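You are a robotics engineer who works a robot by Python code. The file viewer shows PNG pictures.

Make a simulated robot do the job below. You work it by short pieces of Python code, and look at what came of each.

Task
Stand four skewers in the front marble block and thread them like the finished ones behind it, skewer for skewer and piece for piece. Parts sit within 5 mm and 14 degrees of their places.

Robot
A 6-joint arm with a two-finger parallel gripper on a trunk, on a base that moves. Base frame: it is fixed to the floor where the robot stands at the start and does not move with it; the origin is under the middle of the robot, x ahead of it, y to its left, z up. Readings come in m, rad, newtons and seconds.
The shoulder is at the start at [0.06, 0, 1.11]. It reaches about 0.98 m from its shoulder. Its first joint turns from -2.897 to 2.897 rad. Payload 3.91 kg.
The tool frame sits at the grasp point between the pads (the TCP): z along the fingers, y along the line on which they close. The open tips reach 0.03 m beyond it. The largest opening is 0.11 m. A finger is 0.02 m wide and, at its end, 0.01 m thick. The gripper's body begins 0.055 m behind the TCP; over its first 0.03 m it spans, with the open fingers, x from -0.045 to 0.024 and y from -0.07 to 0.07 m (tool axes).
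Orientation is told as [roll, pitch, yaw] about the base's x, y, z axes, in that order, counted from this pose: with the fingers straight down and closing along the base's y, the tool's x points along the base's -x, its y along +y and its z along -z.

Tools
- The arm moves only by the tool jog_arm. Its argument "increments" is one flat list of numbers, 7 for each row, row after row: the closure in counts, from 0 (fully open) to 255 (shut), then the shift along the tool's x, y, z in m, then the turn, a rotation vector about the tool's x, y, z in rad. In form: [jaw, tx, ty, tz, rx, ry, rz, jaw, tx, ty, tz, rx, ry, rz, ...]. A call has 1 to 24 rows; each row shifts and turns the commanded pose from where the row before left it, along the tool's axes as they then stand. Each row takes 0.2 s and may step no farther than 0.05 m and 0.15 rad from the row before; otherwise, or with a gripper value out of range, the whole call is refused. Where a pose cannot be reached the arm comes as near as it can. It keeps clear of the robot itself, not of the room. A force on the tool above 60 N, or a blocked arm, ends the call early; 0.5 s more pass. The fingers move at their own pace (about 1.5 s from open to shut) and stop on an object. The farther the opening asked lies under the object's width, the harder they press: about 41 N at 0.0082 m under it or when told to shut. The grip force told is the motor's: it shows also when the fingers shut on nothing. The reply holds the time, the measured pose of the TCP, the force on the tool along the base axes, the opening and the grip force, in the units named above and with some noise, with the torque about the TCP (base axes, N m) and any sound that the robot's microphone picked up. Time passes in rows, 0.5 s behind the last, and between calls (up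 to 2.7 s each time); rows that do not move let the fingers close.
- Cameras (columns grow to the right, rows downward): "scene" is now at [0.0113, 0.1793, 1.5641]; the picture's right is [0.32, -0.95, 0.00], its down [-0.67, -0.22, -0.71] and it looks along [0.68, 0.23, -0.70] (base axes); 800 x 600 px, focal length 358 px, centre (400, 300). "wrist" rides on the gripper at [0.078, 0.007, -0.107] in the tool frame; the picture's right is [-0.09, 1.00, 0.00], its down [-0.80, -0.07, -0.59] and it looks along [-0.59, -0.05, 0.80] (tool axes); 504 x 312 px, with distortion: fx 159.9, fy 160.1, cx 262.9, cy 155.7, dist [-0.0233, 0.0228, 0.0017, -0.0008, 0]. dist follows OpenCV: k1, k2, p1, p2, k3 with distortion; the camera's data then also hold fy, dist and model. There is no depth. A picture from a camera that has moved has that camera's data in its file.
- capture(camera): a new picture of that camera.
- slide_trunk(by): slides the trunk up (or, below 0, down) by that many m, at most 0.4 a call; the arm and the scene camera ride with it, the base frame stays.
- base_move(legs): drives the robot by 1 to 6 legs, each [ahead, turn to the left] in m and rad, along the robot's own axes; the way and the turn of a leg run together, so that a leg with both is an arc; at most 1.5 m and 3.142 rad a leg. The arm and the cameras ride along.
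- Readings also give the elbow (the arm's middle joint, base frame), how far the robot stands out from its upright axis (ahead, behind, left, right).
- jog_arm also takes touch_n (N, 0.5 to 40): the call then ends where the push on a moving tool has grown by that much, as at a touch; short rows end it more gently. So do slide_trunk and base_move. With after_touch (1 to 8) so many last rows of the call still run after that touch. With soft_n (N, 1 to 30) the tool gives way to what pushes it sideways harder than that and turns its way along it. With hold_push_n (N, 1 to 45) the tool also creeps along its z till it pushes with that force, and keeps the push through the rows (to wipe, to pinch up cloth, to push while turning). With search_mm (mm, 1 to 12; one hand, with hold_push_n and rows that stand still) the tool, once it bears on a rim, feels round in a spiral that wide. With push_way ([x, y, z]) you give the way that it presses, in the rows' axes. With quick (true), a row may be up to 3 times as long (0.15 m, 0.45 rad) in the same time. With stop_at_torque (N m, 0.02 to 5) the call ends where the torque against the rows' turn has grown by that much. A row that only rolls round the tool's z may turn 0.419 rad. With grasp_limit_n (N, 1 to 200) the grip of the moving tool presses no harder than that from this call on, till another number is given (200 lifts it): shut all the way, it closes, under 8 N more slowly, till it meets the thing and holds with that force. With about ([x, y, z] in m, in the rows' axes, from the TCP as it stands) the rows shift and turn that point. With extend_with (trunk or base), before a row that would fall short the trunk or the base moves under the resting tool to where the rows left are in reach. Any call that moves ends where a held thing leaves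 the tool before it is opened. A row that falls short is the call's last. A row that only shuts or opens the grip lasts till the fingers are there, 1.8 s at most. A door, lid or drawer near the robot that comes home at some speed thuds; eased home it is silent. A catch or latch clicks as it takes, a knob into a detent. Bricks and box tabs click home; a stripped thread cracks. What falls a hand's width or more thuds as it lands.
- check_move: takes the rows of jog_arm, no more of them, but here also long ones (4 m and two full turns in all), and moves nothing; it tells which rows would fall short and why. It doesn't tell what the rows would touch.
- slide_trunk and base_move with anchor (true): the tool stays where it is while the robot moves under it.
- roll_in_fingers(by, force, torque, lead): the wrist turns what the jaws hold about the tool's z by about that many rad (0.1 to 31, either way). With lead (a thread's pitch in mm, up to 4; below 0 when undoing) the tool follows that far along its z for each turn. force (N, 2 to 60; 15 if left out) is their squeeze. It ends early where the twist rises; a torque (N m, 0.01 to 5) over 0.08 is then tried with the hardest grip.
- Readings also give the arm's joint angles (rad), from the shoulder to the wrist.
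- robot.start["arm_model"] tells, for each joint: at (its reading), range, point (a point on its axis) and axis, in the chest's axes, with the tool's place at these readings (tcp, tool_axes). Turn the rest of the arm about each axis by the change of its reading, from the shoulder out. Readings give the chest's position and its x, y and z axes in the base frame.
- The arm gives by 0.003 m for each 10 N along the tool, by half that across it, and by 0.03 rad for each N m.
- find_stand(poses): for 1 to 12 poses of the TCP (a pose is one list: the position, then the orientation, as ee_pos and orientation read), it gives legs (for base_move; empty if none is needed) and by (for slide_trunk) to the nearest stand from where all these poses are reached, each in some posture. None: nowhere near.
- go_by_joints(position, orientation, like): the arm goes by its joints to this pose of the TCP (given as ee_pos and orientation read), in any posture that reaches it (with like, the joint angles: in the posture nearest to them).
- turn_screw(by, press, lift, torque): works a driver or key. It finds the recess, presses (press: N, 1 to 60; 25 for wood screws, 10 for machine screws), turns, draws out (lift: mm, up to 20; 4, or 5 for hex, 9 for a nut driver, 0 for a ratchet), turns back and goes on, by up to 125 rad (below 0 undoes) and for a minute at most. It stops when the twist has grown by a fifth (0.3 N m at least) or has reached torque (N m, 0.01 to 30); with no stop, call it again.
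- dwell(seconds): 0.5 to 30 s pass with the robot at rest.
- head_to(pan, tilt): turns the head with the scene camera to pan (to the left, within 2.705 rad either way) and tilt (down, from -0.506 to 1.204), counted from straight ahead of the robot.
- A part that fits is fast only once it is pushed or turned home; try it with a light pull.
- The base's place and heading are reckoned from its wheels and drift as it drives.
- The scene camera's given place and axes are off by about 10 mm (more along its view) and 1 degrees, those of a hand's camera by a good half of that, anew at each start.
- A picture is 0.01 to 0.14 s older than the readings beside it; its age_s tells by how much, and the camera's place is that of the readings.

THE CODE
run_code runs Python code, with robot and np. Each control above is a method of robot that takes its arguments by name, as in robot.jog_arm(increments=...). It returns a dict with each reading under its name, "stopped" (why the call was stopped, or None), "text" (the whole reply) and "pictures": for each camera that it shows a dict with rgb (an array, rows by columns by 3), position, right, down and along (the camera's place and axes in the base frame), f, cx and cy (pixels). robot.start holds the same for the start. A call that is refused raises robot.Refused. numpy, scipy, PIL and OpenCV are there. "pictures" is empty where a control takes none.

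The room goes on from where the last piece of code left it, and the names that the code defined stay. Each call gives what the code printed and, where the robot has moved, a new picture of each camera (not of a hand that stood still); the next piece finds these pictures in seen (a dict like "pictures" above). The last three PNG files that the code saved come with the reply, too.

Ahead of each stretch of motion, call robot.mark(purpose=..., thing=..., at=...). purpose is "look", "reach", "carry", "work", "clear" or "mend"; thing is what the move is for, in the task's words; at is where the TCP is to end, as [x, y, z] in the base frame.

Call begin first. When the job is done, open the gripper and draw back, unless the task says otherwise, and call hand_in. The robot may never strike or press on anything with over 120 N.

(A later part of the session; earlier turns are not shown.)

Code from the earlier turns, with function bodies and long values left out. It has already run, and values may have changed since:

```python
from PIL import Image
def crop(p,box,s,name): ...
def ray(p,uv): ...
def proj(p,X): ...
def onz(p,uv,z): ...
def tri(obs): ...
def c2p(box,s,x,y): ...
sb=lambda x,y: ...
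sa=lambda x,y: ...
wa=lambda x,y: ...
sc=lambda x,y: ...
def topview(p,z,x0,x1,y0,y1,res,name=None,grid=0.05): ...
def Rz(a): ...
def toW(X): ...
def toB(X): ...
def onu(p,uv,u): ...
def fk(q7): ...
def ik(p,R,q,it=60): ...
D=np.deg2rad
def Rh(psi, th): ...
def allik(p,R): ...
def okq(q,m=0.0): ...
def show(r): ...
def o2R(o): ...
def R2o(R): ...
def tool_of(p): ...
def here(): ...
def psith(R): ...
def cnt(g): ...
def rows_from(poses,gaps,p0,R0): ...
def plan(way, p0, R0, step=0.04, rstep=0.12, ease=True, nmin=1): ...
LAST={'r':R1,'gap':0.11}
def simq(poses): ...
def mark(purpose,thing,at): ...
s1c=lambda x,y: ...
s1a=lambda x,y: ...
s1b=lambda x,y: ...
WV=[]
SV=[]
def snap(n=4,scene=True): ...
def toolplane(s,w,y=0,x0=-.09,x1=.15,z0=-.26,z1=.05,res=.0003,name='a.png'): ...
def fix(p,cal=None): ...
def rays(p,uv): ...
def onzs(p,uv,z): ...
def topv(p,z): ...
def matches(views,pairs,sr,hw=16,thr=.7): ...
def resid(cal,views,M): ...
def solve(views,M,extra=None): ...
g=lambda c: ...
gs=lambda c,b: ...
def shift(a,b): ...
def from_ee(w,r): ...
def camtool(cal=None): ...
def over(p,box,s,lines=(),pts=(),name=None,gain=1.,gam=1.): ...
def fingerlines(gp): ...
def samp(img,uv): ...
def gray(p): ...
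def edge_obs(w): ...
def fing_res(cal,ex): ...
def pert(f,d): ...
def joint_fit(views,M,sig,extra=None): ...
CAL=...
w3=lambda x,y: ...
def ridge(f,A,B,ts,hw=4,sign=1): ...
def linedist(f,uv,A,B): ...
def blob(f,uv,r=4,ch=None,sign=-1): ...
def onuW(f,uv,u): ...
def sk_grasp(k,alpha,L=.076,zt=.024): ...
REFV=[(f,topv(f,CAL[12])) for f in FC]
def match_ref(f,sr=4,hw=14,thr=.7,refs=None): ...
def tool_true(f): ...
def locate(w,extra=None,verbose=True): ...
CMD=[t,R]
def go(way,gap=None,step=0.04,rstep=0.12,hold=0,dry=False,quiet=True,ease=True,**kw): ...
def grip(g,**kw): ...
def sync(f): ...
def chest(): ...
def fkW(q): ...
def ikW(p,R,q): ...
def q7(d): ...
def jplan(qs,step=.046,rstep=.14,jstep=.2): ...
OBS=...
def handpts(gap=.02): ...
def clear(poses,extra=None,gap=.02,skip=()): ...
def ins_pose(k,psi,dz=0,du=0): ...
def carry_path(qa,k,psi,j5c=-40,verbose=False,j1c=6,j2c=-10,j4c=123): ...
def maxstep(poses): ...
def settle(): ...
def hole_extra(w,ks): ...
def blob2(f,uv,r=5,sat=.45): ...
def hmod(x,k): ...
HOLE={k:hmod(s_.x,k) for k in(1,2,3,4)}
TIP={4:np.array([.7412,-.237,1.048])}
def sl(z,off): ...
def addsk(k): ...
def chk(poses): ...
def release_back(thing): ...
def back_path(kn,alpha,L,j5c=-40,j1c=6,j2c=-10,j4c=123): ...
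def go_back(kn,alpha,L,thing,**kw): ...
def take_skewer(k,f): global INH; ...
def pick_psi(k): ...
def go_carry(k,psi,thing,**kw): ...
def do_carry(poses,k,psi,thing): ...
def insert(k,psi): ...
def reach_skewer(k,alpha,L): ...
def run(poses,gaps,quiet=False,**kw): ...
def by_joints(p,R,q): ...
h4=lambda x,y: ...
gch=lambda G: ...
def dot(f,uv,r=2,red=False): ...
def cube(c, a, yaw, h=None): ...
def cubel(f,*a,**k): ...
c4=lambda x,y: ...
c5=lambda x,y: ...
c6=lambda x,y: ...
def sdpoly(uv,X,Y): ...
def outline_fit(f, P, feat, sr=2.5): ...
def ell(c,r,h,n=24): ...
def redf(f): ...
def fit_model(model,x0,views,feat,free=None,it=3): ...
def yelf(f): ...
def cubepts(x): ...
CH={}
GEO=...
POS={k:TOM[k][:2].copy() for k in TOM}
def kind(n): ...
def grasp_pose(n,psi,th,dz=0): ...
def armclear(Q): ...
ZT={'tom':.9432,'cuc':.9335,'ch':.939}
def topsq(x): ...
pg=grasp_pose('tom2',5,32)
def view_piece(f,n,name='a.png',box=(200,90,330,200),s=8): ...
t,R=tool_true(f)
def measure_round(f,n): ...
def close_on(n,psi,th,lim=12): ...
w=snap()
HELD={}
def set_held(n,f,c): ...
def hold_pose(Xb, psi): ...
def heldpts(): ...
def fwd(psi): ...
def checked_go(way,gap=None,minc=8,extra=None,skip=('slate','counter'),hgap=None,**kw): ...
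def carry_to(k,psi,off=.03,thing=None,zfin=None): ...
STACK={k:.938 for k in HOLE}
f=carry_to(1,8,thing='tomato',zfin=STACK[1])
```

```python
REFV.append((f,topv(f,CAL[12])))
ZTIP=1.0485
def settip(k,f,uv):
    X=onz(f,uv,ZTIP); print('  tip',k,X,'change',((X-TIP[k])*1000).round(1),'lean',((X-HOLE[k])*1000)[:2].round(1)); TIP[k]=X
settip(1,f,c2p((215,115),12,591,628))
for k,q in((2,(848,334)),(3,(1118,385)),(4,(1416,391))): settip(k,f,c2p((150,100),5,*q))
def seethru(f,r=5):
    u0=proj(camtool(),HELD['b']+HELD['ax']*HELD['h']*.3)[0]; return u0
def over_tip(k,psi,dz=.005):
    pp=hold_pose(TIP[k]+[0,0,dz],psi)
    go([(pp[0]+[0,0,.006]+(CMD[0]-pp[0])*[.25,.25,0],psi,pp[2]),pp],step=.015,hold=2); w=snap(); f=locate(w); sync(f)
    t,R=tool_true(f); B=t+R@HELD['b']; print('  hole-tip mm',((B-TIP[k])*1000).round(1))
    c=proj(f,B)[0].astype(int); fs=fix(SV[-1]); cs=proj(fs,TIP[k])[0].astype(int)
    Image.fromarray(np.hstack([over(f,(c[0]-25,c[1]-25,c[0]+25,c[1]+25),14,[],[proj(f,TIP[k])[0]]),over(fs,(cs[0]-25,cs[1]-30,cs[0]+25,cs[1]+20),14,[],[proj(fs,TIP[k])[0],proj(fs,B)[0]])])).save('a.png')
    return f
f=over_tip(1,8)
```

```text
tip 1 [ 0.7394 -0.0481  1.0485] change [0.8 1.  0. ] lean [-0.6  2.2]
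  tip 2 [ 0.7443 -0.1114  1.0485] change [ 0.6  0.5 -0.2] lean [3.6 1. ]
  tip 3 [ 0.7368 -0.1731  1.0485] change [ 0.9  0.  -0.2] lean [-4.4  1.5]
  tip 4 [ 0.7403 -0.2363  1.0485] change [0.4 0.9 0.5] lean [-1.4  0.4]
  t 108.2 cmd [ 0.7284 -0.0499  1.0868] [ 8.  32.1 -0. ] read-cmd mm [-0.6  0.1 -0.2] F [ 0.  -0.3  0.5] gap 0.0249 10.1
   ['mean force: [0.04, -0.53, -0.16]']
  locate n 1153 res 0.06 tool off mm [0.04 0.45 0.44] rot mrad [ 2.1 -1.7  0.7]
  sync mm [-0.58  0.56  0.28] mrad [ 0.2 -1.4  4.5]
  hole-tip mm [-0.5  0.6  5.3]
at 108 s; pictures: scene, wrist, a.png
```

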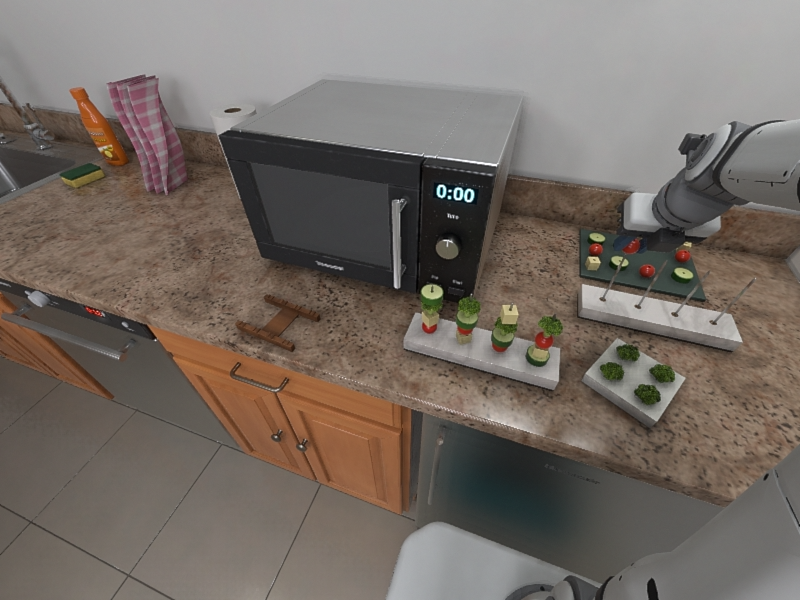

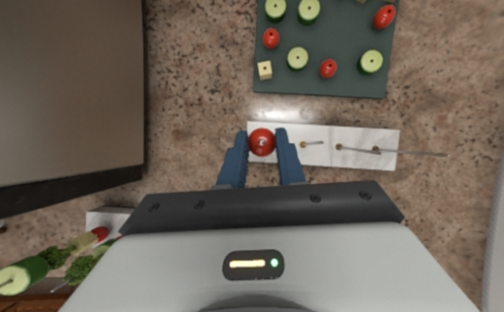

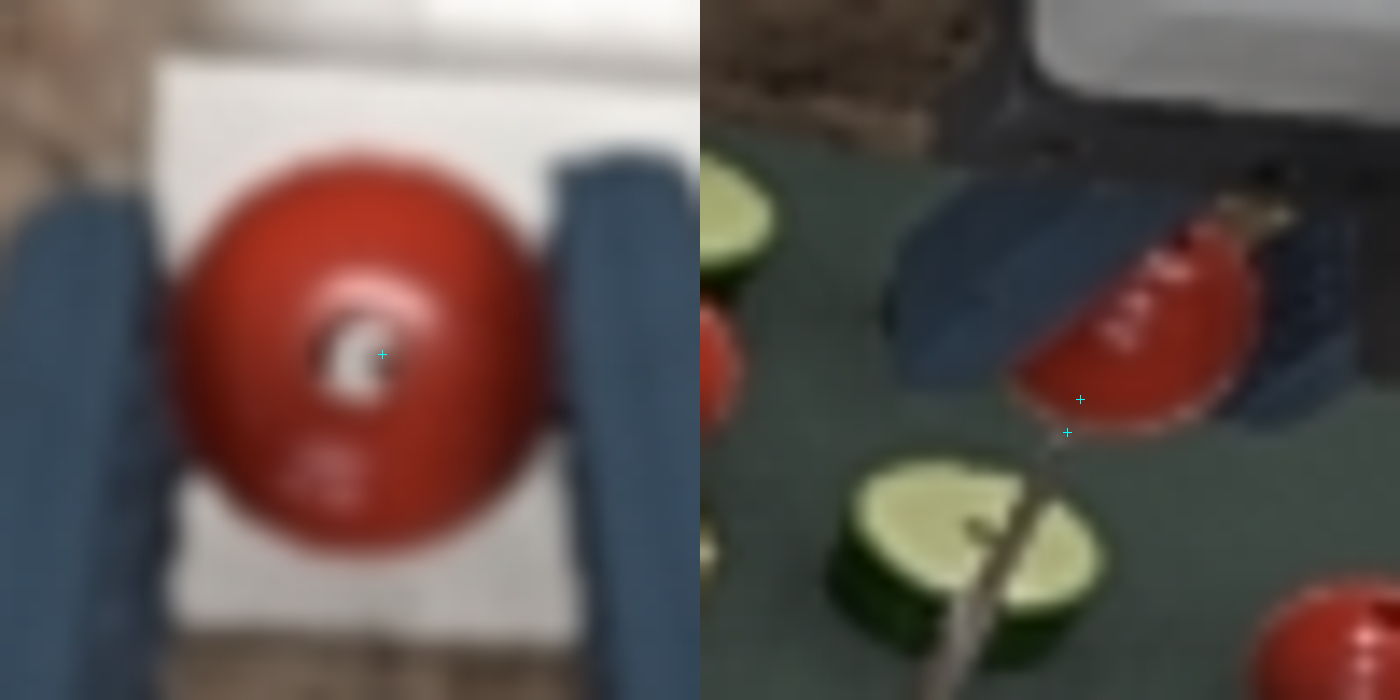

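```python
def slide_down(k,psi,zend,touch=4,step=.005):
    H=HOLE[k]; T=TIP[k]
    way=[hold_pose(T+[0,0,.001],psi),hold_pose(T+[0,0,-.010],psi),hold_pose(np.r_[H[:2],T[2]-.04],psi),hold_pose(np.r_[H[:2],zend],psi)]
    fine=plan(way,*CMD,.006,.03,False); print('  clear',clear(fine,gap=HELD['w'],skip=('slate','counter','blk','sk%d'%k)),'j7',simq(fine)[:,5].max().round(1))
    r=go(way,step=step,touch_n=touch,ease=False); w=snap(); f=locate(w); sync(f)
    t,R=tool_true(f); B=t+R@HELD['b']; print('  piece bottom',B,'vs stack',STACK[k])
    c=proj(f,B)[0].astype(int); fs=fix(SV[-1]); cs=proj(fs,B)[0].astype(int)
    Image.fromarray(np.hstack([over(f,(c[0]-50,c[1]-50,c[0]+50,c[1]+50),7),over(fs,(cs[0]-35,cs[1]-65,cs[0]+65,cs[1]+35),7)])).save('a.png')
    return f,B
f,B=slide_down(1,8,STACK[1]-.003); show(LAST['r'])
```

```text
clear {'sk3': (47, 16), 'sk2': (4, 16)} j7 159.7
  STOP stopped in row 24: the force on the tool changed by as much as was ask
  t 113.8 cmd [ 0.7287 -0.0524  0.9716] [ 8.3 32.1  0. ] read-cmd mm [0. 0. 0.] F [1.2 0.6 1.1] gap 0.0249 10.0
  locate n 272 res 0.08 tool off mm [ 0.67  0.33 -0.77] rot mrad [ 0.8 -2.  -0.2]
  sync mm [ 0.67  0.33 -0.77] mrad [ 0.8 -2.  -0.2]
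  piece bottom [ 0.7405 -0.0503  0.9375] vs stack 0.938
{'stopped': "stopped in row 24: the force on the tool changed by as much as was asked; the commanded pose now lies on the row's line, as far along as the tool got", 'clock': 113.8, 'ee_pos': [0.7132, 0.1573, 0.9706], 'orientation': [0.001, 0.56, -2.708], 'wrist_force': [1.0, 0.9, 1.1], 'moment': [-0.01, -0.02, -0.01], 'finger_gap': 0.0249, 'grasp_force': 10.0}
  q [  5.6  11.9   0.  118.1  21.   19.9 148.7] chest [0.1376, 0.0096, 0.9715] base [0.1366, 0.0109, 0.298]
   ["joints allow a turn about the tool's z of: [0.349, -5.585]", "stopped in row 24: the force on the tool changed by as much as was asked; the commanded pose now lies on the row's line, as far along as the tool got"]
at 114 s; pictures: scene, wrist, a.png
```

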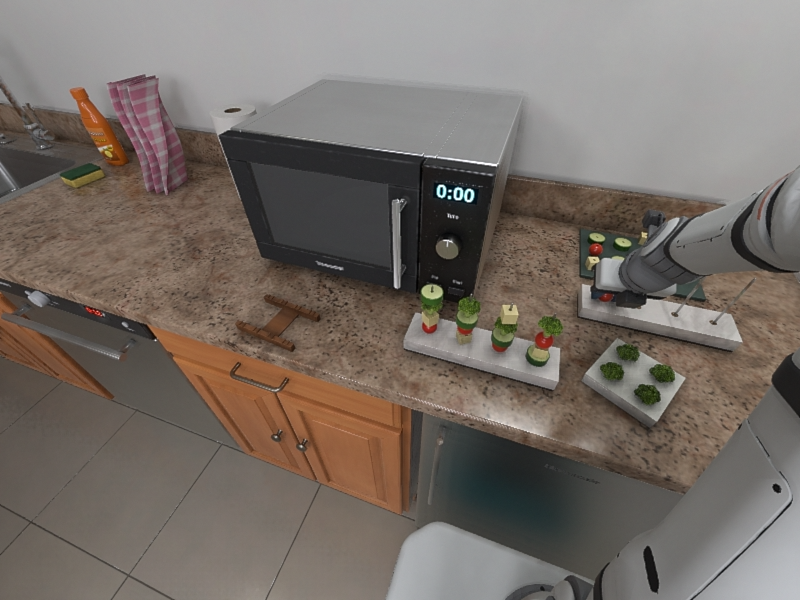

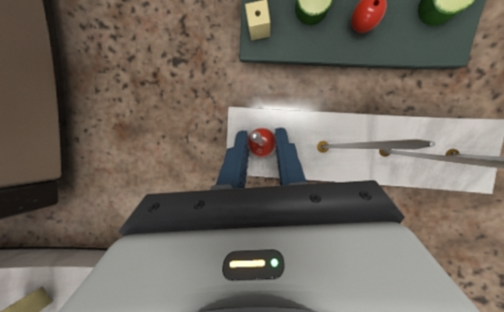

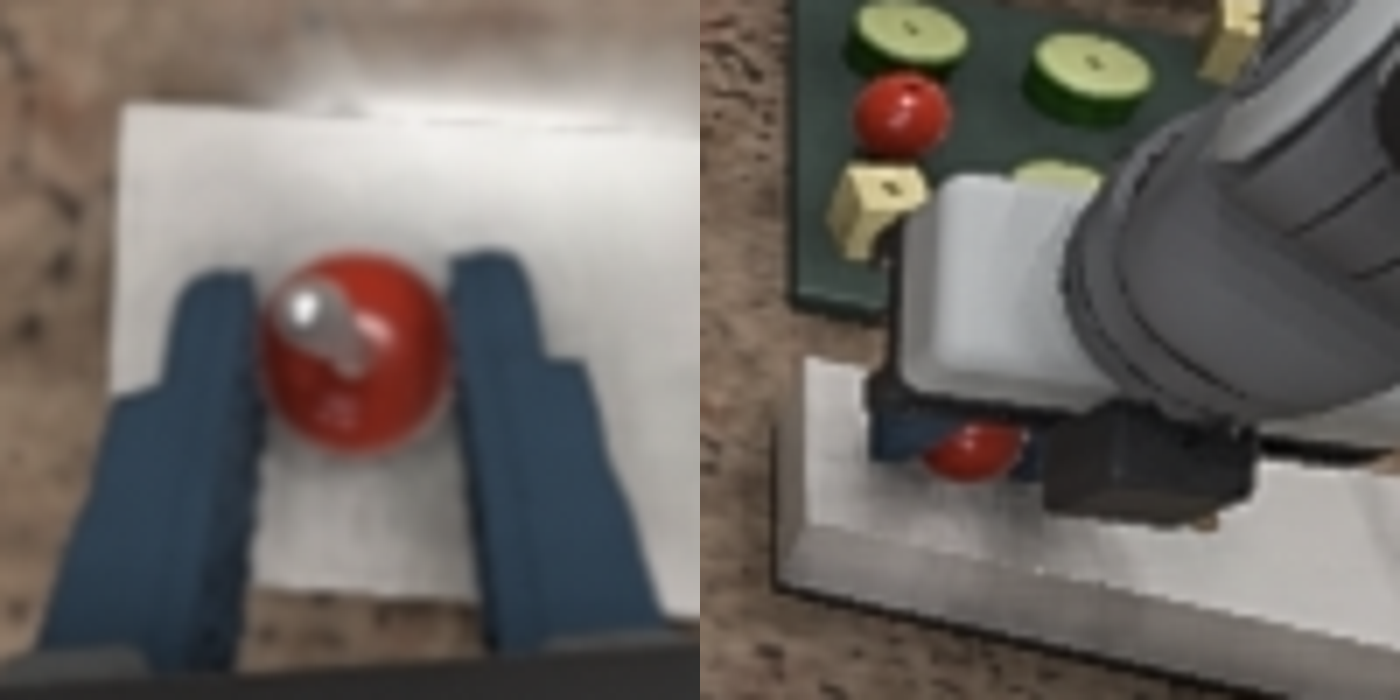

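```python
THING={'tom':'tomato','cuc':'cucumber slice','ch':'cheese cube','br':'broccoli floret'}
def let_go(k,B,open_by=.012):
    STACK[k]=B[2]+HELD['h']; g=HELD['w']+open_by; a=psith(CMD[1]); p=CMD[0].copy()
    low=(p+CMD[1]@[-.01,0,.03])[2]; up=p+[0,0,max(.02,1.036-low)]
    mark('clear',THING[kind(HELD['n'])],up)
    run([tuple(CMD)],[g],True)
    return up,a
def reach(n,psi,th,gap,up=None,hover=.022,k=None):
    pg=grasp_pose(n,psi,th); hv=pg+[-.004,0,hover]; way=[]
    a=psith(CMD[1]); p=CMD[0].copy()
    low=(p+CMD[1]@[-.01,0,.03])[2]; ztop=p[2]+1.064-low
    mark('reach',THING[kind(n)],pg)
    d=hv-p
    if low<1.03: way.append((p+[0,0,1.03-low],a[0],a[1]))
    way.append((np.r_[p[:2]+fwd(a[0])[:2]*(.012 if d[0]>0 else -.012),ztop],a[0],a[1]))
    way.append((np.r_[p[:2]+d[:2]*.62,ztop-.022 if d[0]>0 else ztop-.005],a[0]+(psi-a[0])*.65,a[1]+(th-a[1])*.65))
    way.append((hv,psi,th))
    poses=plan(way,*CMD,.045,.12); fine=plan(way,*CMD,.006,.03,False); Q=simq(fine)
    g0=LAST['gap']; cl=clear(fine,gap=max(g0,gap),skip=('slate','counter','holder','blk')+(('sk%d'%k,) if k else ())); ca=armclear([q7(q[:6]) for q in Q[::3]])
    own=clear(fine,gap=g0,skip=[x for x in OBS if x!='sk%s'%k])
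    print('  clear',cl,'own',own,ca,'j7max',Q[:,5].max().round(1),'j4',Q[:,2].min().round(),Q[:,2].max().round(),'j6min',Q[:,4].min().round(),len(poses))
    assert min([v[0] for v in cl.values()]+[99])>=0 and min([v[0] for v in ca.values()]+[99])>=12 and Q[:,5].max()<170 and Q[:,6].max()<.5
    assert chk(poses).startswith('every'),chk(poses)
    gaps=[g0 if (x[0]+x[1]@[-.01,0,.03])[2]<1.055 and i<6 else gap for i,x in enumerate(poses)]
    r=run(poses+[poses[-1]]*2,gaps+[gap]*2,True); assert not r['stopped']
    w=snap(); f=locate(w); sync(f); return f
def refine(f,n):
    k=kind(n)
    if k=='tom': c=measure_round(f,n)[1][:2]
    elif k=='cuc':
        disc=lambda x:np.array([[x[0]+x[3]*np.cos(a),x[1]+x[3]*np.sin(a),x[2]] for a in np.linspace(0,6.28,40)])
        x,e=fit_model(disc,[*POS[n],ZT[k],.0172],[f],lambda f_:f_['rgb'][...,0].astype(float),free=[0,1,3]); c=x[:2]; print('  r',x[3].round(4),e.round(2))
    else:
        x,e=fit_model(topsq,[*POS[n],.939,CH[n][3],.0212,.022],[f],gray,free=[0,1,3,4]); CH[n]=x; c=x[:2]; print('  yaw',(x[3]*1000).round(1),x[4].round(4),e.round(2))
    print('  refine',n,c,((c-POS[n])*1000).round(1)); POS[n]=c.copy(); return c
def pick(n,psi,th,f,lim=12):
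    refine(f,n); pg=grasp_pose(n,psi,th)
    go([(pg+[-.001,0,.012],psi,th),(pg,psi,th)],step=.012,hold=1); w=snap(3,False); f=locate(w); sync(f); refine(f,n)
    close_on(n,psi,th,lim); w=snap(); f=locate(w); sync(f); c=refine(f,n); set_held(n,f,c); view_piece(f,n,'c.png',s=6); return f
let_go(1,B)
f=reach('tom3',2,32,.04,k=1); view_piece(f,'tom3',s=6)
crop(SV[-1],(560,220,770,360),6,'b.png')
```

```text
t 114.7 cmd [ 0.7294 -0.0521  0.9708] [ 8.3 32.2  0. ] read-cmd mm [-0.6 -0.4  0.5] F [0.4 0.4 0.2] gap 0.0394 0.1
   ['mean force: [-0.12, -0.24, 0.37]']
  clear {'sk3': (47, 0), 'sk2': (3, 0)} own {'sk1': (11, 0)} {} j7max 160.1 j4 64.0 118.0 j6min 20.0 11
  t 117.6 cmd [ 0.9422 -0.2264  0.9727] [ 2. 32.  0.] read-cmd mm [-1.8 -1.  -0.6] F [-0.5  0.2 -0.2] gap 0.0394 0.1
   ['mean force: [0.2, 0.01, -0.09]']
  locate n 650 res 0.07 tool off mm [ 1.1  -0.64 -0.79] rot mrad [-0.2 -0.3  1.4]
  sync mm [-0.68 -1.66 -1.44] mrad [-1.9  6.3  0.4]
at 118 s; pictures: scene, wrist, a.png, b.png
```

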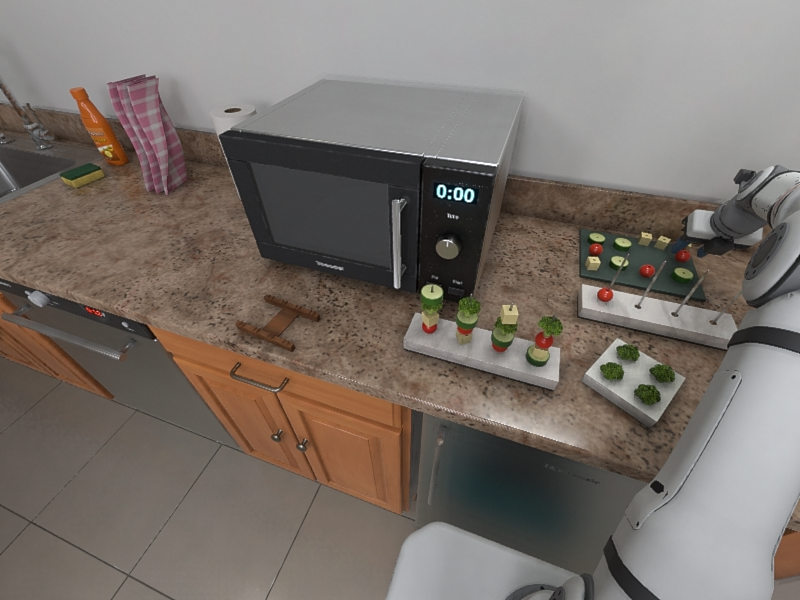

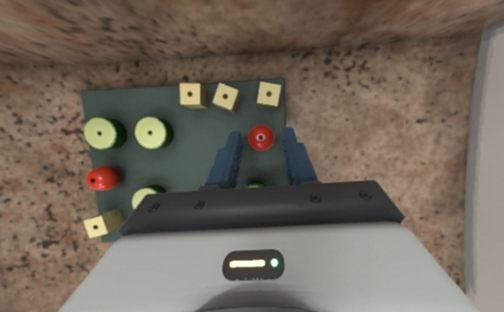

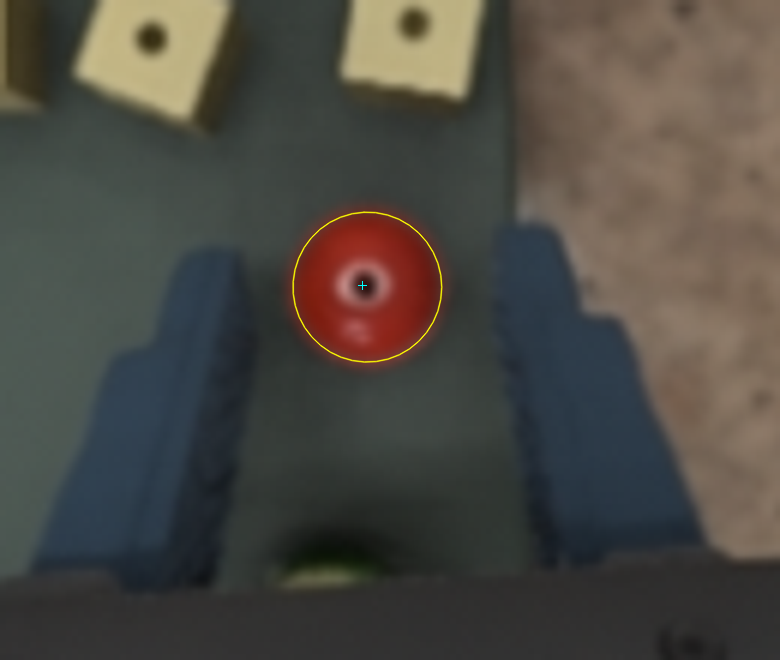

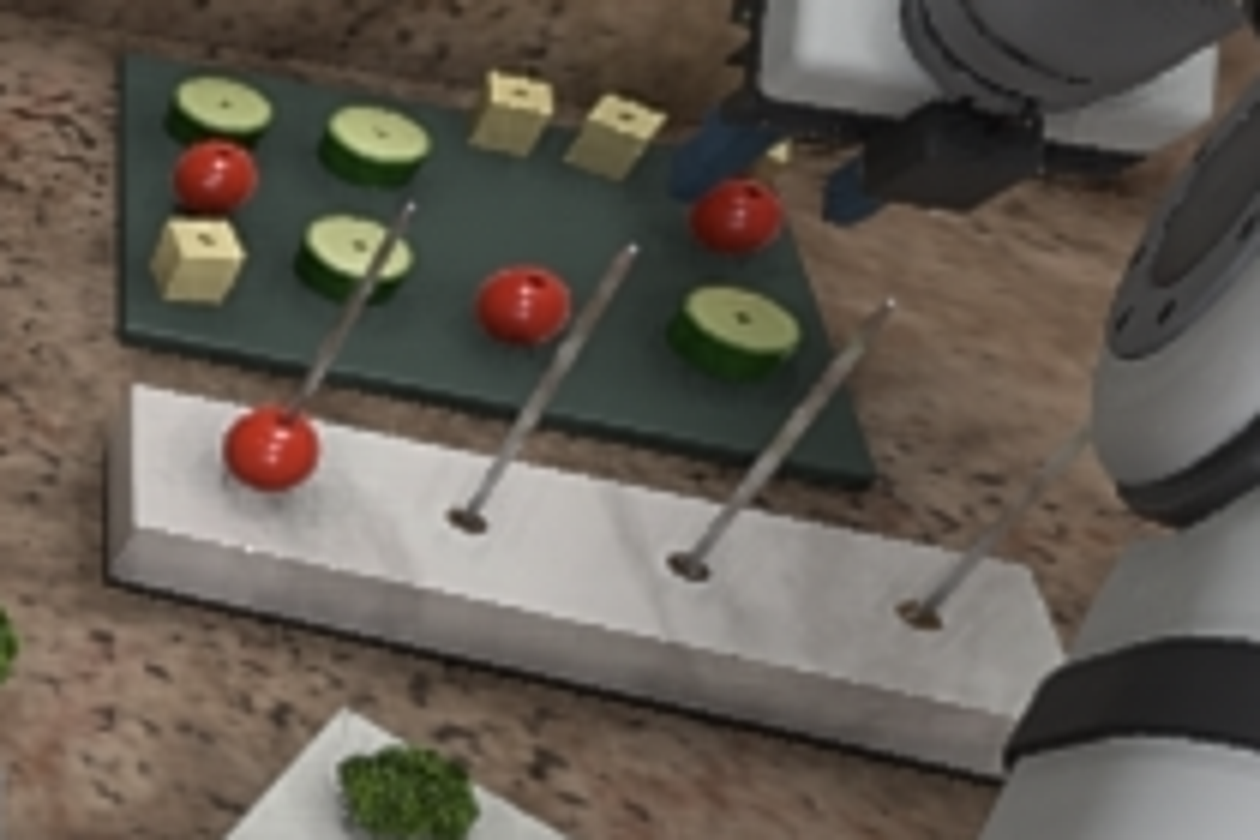

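```python
def carry_to(k,psi,off=.033,dz=.016):
    ob=hold_pose(TIP[k]+fwd(psi)*off+[0,0,dz],psi); a=psith(CMD[1]); p0=CMD[0].copy()
    mark('carry',THING[kind(HELD['n'])],hold_pose(np.r_[HOLE[k][:2],STACK[k]],psi)[0])
    d=ob[0]-p0; zt=ob[0][2]-dz+.016
    way=[(p0+[0,0,.03],a[0],a[1]),(np.r_[p0[:2]+d[:2]*.35,zt-.018],a[0]+(psi-a[0])*.4,ob[2])]
    if dz<.015: way.append((np.r_[p0[:2]+d[:2]*.85,zt+.002],a[0]+(psi-a[0])*.9,ob[2]))
    way.append(ob)
    r=checked_go(way,extra=heldpts(),hgap=HELD['w'],step=.045,hold=2,minc=5,skip=('slate','counter','holder')+tuple(x for x in OBS if x.startswith('fl'))); assert not r['stopped']
    w=snap(); f=locate(w); sync(f); tipview(f,k); return f
def tipview(f,k):
    t,R=tool_true(f); B=t+R@HELD['b']; print('  hole-tip mm',((B-TIP[k])*1000).round(1))
    c=proj(f,(B+TIP[k])/2)[0].astype(int); fs=fix(SV[-1]); cs=proj(fs,TIP[k])[0].astype(int)
    TV['box']=(c[0]-30,c[1]-30,c[0]+30,c[1]+30); TV['f']=f
    Image.fromarray(np.hstack([over(f,TV['box'],14,[],[proj(f,TIP[k])[0],proj(f,HELD_top(f))[0]]),over(fs,(cs[0]-25,cs[1]-30,cs[0]+25,cs[1]+30),14,[],[proj(fs,TIP[k])[0]])])).save('a.png')
def HELD_top(f): t,R=tool_true(f); return t+R@(HELD['c']+HELD['ax']*HELD['h']/2)
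TV={}
f=pick('tom3',2,32,f)
f=carry_to(3,0,off=0,dz=.009)
```

```text
refine tom3 [ 0.9576 -0.2259] [-0.1  0.1]
  t 118.4 cmd [ 0.9462 -0.2263  0.9507] [ 2. 32.  0.] read-cmd mm [-0.4 -0.2 -0. ] F [-0.1  0.6 -0.4] gap 0.0394 0.0
  locate n 494 res 0.09 tool off mm [ 1.07  0.59 -0.1 ] rot mrad [ 0.3 -1.5 -1.2]
  sync mm [ 0.66  0.39 -0.1 ] mrad [ 0.5 -1.9 -8.6]
  refine tom3 [ 0.9577 -0.2258] [0.1 0.1]
  t 119.7 cmd [ 0.9462 -0.2262  0.9507] [ 2. 32.  0.] read-cmd mm [-1.1 -0.5 -0.4] F [0.5 0.7 0.4] gap 0.0267 8.9
  locate n 488 res 0.08 tool off mm [ 0.94  0.63 -0.  ] rot mrad [ 0.2 -1.5 -1.2]
  sync mm [-0.15  0.09 -0.41] mrad [ 0.2 -1.9  1.1]
  refine tom3 [ 0.9577 -0.2255] [0.  0.3]
  held [-0.0007 -0.0002  0.0229] 32.1
  clear {'sk4': (33, 37), 'sk3': (8, 39), 'sk2': (32, 39)} {} j7max 154.2 j4 62.0 104.0 j6min 39.0
  t 121.9 cmd [ 0.7252 -0.1733  1.0904] [ 0.  32.1  0. ] read-cmd mm [-1.8  0.7  2.8] F [0.  0.5 0.3] gap 0.027 9.0
   ['mean force: [-0.34, 0.15, -0.01]']
  locate n 1271 res 0.05 tool off mm [ 0.5  -1.52 -0.1 ] rot mrad [ 0.  -2.4  1.5]
  sync mm [-1.3  -0.82  2.66] mrad [5.2 1.2 1.3]
  hole-tip mm [-1.3 -0.6 11.6]
at 122 s; pictures: scene, wrist, c.png, a.png
```

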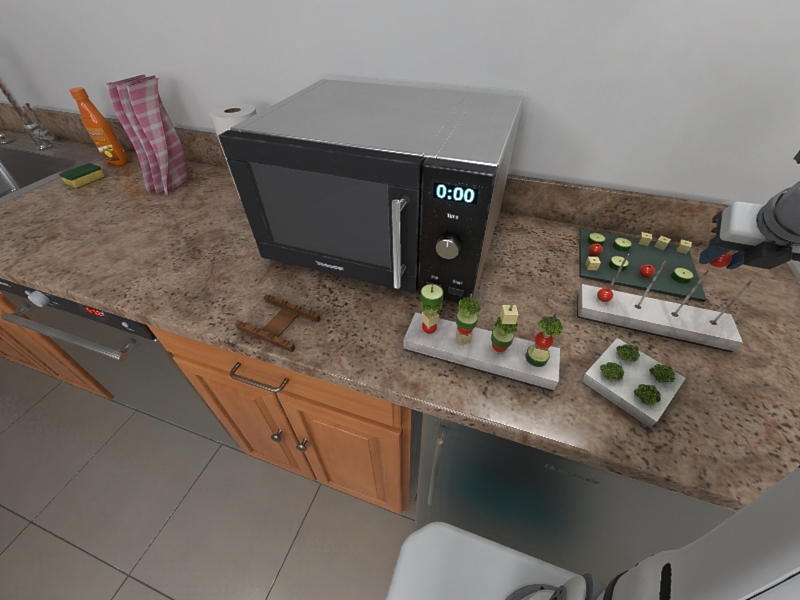

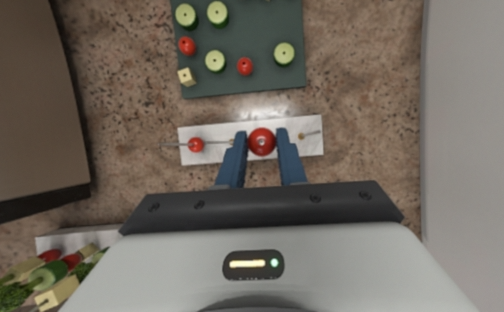

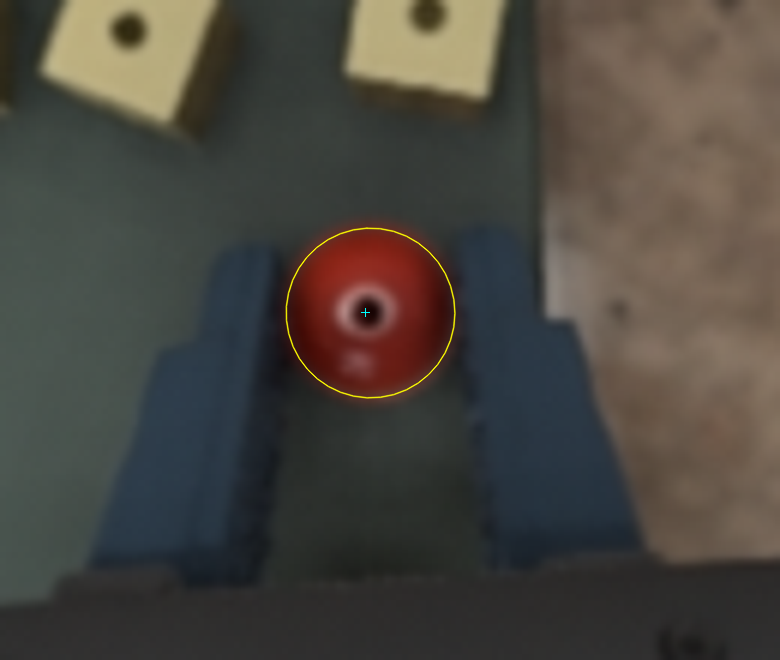

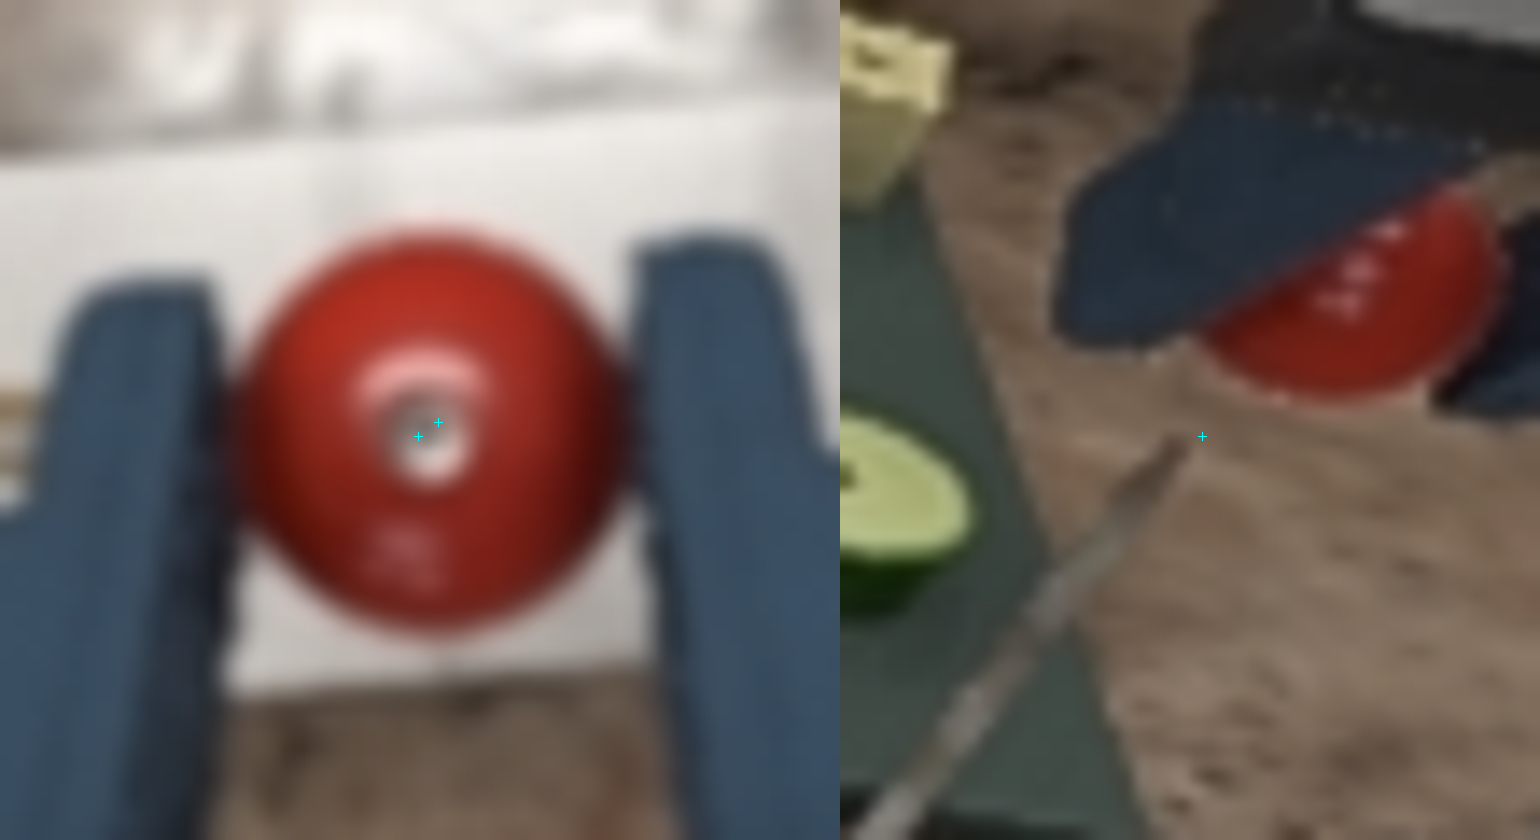

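```python
ims=[]
for i in range(len(SV)-8,len(SV)):
    fs=fix(SV[i]); cs=proj(fs,TIP[3])[0]; ims.append(over(fs,(694,258,720,290),14,[],[cs]))
Image.fromarray(np.vstack([np.hstack(ims[:4]),np.hstack(ims[4:])])).save('a.png')
def strip(f,k,s=8):
    a,b=proj(f,[HOLE[k],TIP[k]]); lo=np.minimum(a,b)-8; hi=np.maximum(a,b)+8
    return over(f,(int(lo[0]),int(lo[1]),int(hi[0]),int(hi[1])),s,[],[a,b])
fx=[locate(w_,verbose=False) for w_ in WV[-9:] if tool_of(w_)[0][0]<.8 and w_ is not WV[-1]]
ims=[strip(f_,3,10) for f_ in fx if (proj(f_,TIP[3])[0]<[495,300]).all()]
Wm=max(i.shape[1] for i in ims); Image.fromarray(np.vstack([np.pad(i,((0,5),(0,Wm-i.shape[1]),(0,0))) for i in ims])).save('b.png')
over(f,(150,115,340,175),8,[],[proj(f,x[k])[0] for k in HOLE for x in(TIP,HOLE)],name='c.png');
```

```text
at 122 s; pictures: a.png, b.png, c.png
```

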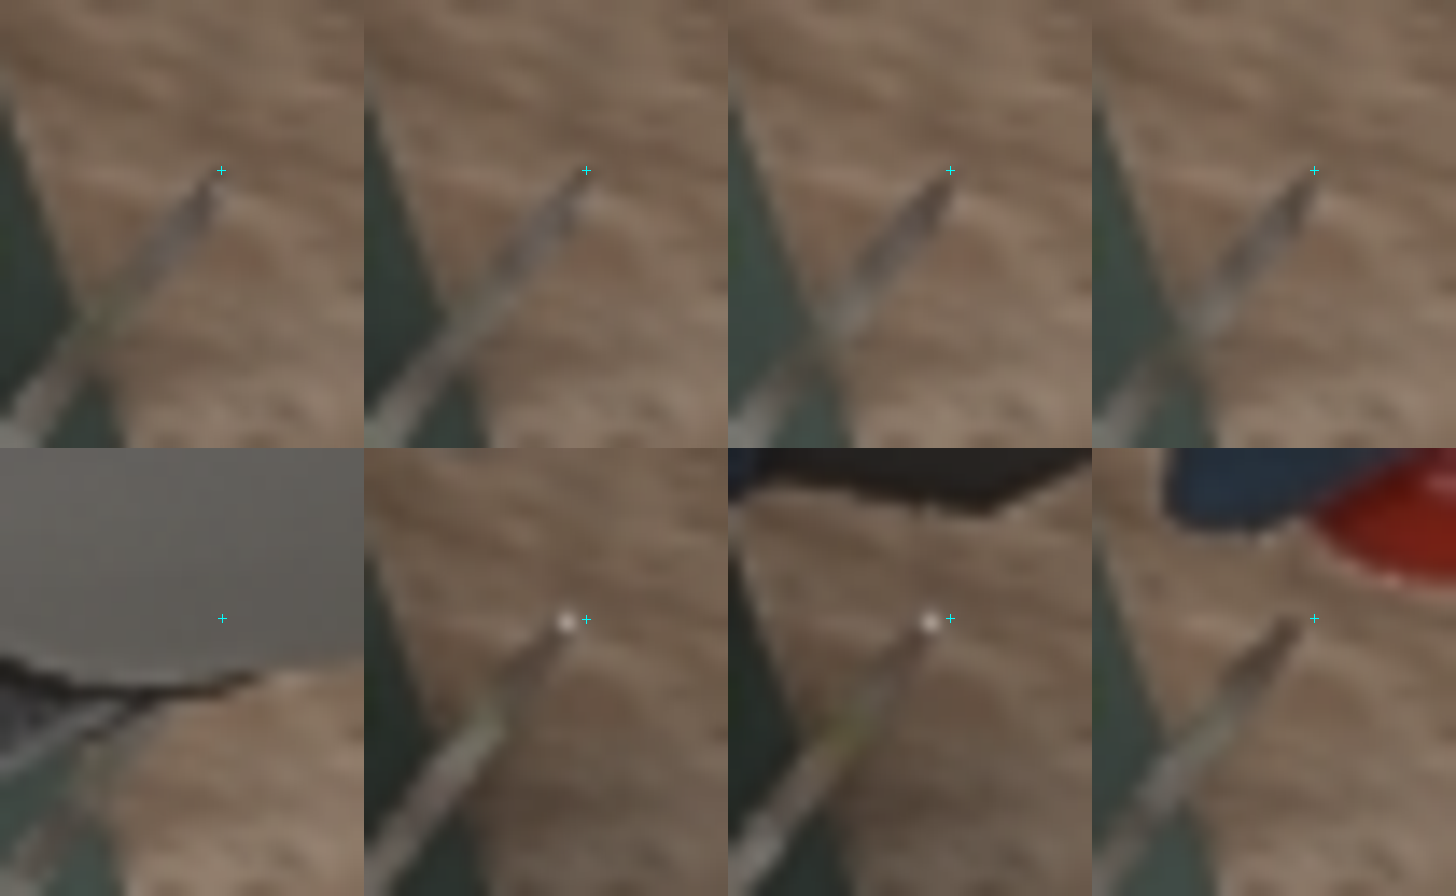

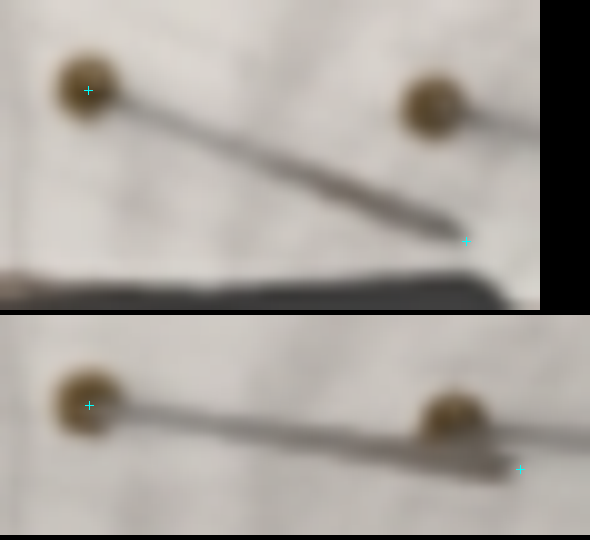

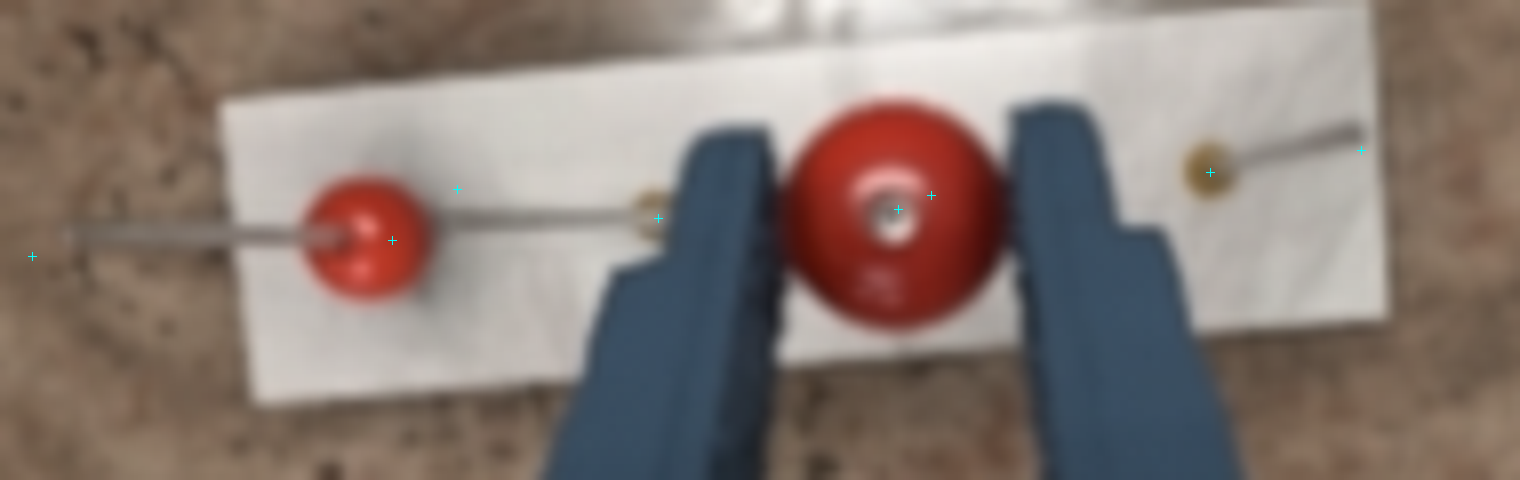

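```python
TIP[3]=TIP[3]+[.0002,.0015,0]
def slide_down(k,psi,zend,touch=4,step=.0052):
    H=HOLE[k]; T=TIP[k]
    way=[hold_pose(T+[0,0,.003],psi),hold_pose(T+[0,0,-.010],psi),hold_pose(np.r_[H[:2],T[2]-.04] if zend<T[2]-.045 else np.r_[(H[:2]+T[:2])/2,(T[2]-.01+zend)/2],psi),hold_pose(np.r_[H[:2],zend],psi)]
    fine=plan(way,*CMD,.006,.03,False); print('  clear',clear(fine,gap=HELD['w'],skip=('slate','counter','blk','sk%d'%k)),'j7',simq(fine)[:,5].max().round(1))
    while len(plan(way,*CMD,step,.12,False))>24: step*=1.03
    r=go(way,step=step,touch_n=touch,ease=False); w=snap(); f=locate(w); sync(f)
    t,R=tool_true(f); B=t+R@HELD['b']; print('  piece bottom',B,'vs stack',round(STACK[k],4))
    c=proj(f,B)[0].astype(int); fs=fix(SV[-1]); cs=proj(fs,B)[0].astype(int)
    Image.fromarray(np.hstack([over(f,(c[0]-50,c[1]-50,c[0]+50,c[1]+50),7,[],[proj(f,HELD_top(f))[0]]),over(fs,(cs[0]-35,cs[1]-65,cs[0]+65,cs[1]+35),7)])).save('a.png')
    return f,B
f,B=slide_down(3,0,STACK[3]-.003)
```

```text
clear {'sk4': (14, 18), 'sk2': (13, 18)} j7 151.4
  STOP stopped in row 24: the force on the tool changed by as much as was ask
  t 127.7 cmd [ 0.7303 -0.1752  0.9702] [ 0.1 32.1  0.1] read-cmd mm [0. 0. 0.] F [-0.2 -0.2  0.5] gap 0.027 9.5
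  locate n 497 res 0.08 tool off mm [ 0.38 -0.17  0.21] rot mrad [ 0.5 -2.5 -0.1]
  sync mm [ 0.38 -0.17  0.21] mrad [ 0.5 -2.5 -0.1]
  piece bottom [ 0.7424 -0.1752  0.9375] vs stack 0.938
at 128 s; pictures: scene, wrist, a.png
```

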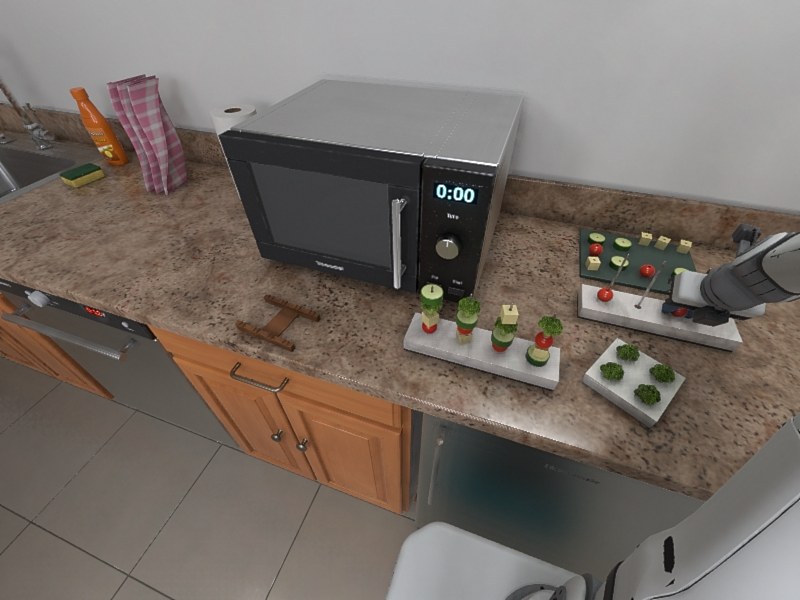

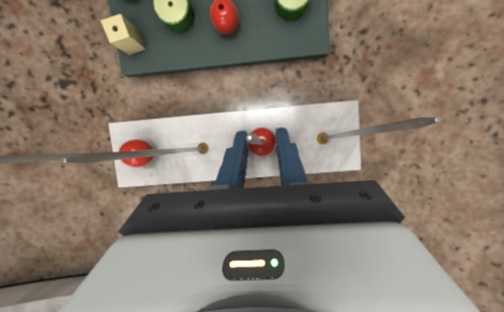

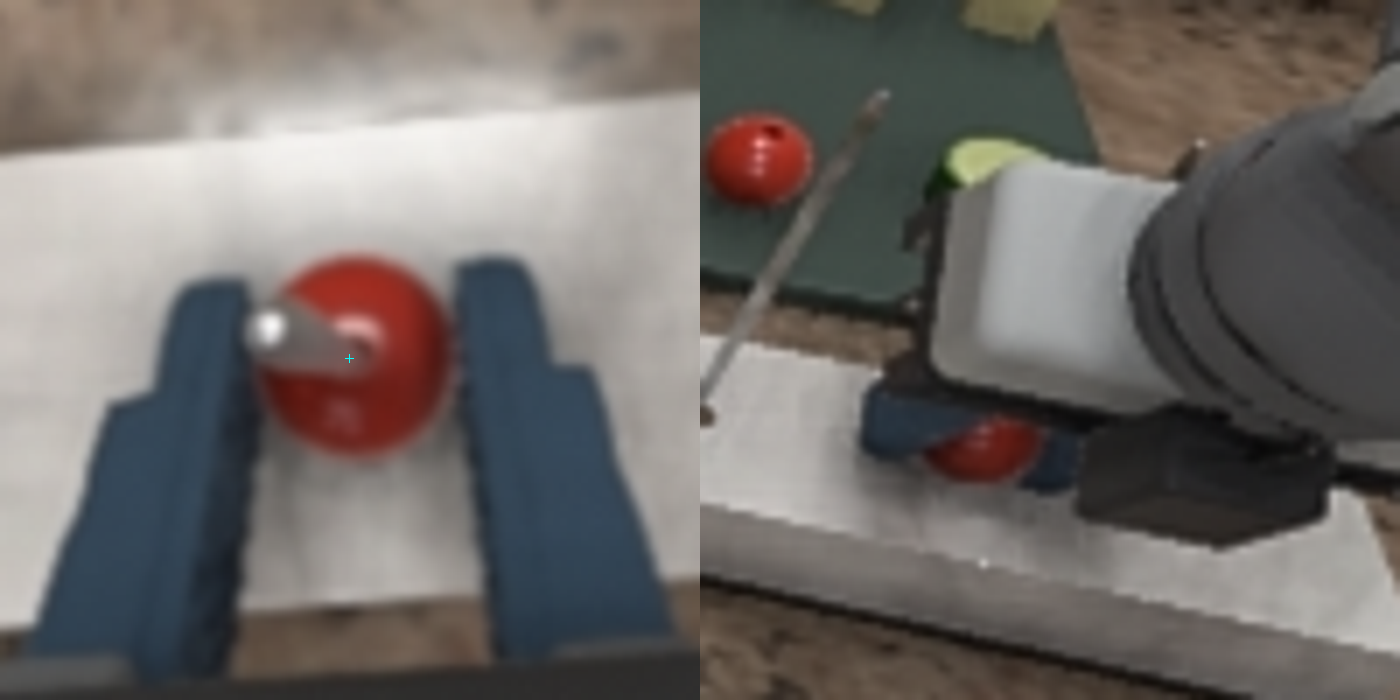

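```python
def let_go(k,B,open_by=.012):
    STACK[k]=max(B[2],STACK[k])+HELD['h']; g=HELD['w']+open_by
    mark('clear',THING[kind(HELD['n'])],CMD[0]); run([tuple(CMD)],[g],True)
STACK[1]=.938+.0262
let_go(3,B)
f=reach('cuc4',0,30,.048,k=3); view_piece(f,'cuc4','b.png',s=6)
f=pick('cuc4',0,30,f)
f=carry_to(4,0,off=.036)
```

```text
t 128.4 cmd [ 0.7307 -0.1754  0.9704] [ 0.1 32.2  0.1] read-cmd mm [-0.4  0.1 -0.2] F [-0.  -0.5  1.2] gap 0.0389 0.1
   ['mean force: [0.16, -0.57, 0.86]']
  clear {'sk4': (10, 0), 'sk2': (12, 0)} own {'sk3': (12, 16)} {} j7max 154.3 j4 81.0 114.0 j6min 23.0 9
  t 130.7 cmd [ 0.8742 -0.2159  0.9722] [ 0. 30.  0.] read-cmd mm [-0.3 -0.3  0.3] F [-0.7 -0.4  0.3] gap 0.0479 0.0
   ['mean force: [-0.22, 0.2, -0.24]']
  locate n 876 res 0.08 tool off mm [ 0.96 -0.1  -0.57] rot mrad [ 0.4 -1.6  0.2]
  sync mm [ 0.69 -0.37 -0.28] mrad [-0.8  4.5  1.7]
  r 0.0169 0.1
  refine cuc4 [ 0.8892 -0.2161] [ 0.1 -0.2]
  t 131.4 cmd [ 0.8783 -0.2161  0.9502] [ 0. 30.  0.] read-cmd mm [-1.1 -0.1  1.6] F [ 1.2 -0.3  2.7] gap 0.0479 0.2
  locate n 590 res 0.11 tool off mm [ 1.    0.76 -1.12] rot mrad [-0.5  0.5 -0.1]
  sync mm [-0.09  0.69  0.44] mrad [-0.9  4.2  0.8]
  r 0.0169 0.11
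  refine cuc4 [ 0.8893 -0.216 ] [0.2 0.2]
  t 132.7 cmd [ 0.8784 -0.216   0.9502] [ 0. 30.  0.] read-cmd mm [-2.5  0.2  1. ] F [-0.6  0.7  3.1] gap 0.0358 10.0
  locate n 593 res 0.11 tool off mm [ 1.9  -0.31 -0.41] rot mrad [-0.3 -2.3 -0.3]
  sync mm [-0.59 -0.08  0.55] mrad [-3.8 -3.9  2.5]
  r 0.0168 0.1
  refine cuc4 [ 0.8896 -0.2161] [ 0.3 -0.1]
  held [-0.0026 -0.0001  0.0279] 30.2
  clear {'sk4': (18, 27), 'sk3': (33, 0)} {'sk4': (49, 0)} j7max 154.0 j4 78.0 91.0 j6min 34.0
  STOP stopped in row 6: the held thing left the tool; the commanded pose is 
  t 134.3 cmd [ 0.8023 -0.2296  1.0933] [-0.3 30.5  0.2] read-cmd mm [0. 0. 0.] F [-0.5  0.2 -0.8] gap 0.0252 0.0
Traceback (most recent call last):
  File "code66", line 9, in <module>
    f=carry_to(4,0,off=.036)
  File "code63", line 9, in carry_to
    r=checked_go(way,extra=heldpts(),hgap=HELD['w'],step=.045,hold=2,minc=5,skip=('slate','counter','holder')+tuple(x for x in OBS if x.startswith('fl'))); assert not r['stopped']
                                                                                                                                                                   ^^^^^^^^^^^^^^^^
AssertionError
at 134 s; pictures: scene, wrist, b.png, c.png
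```

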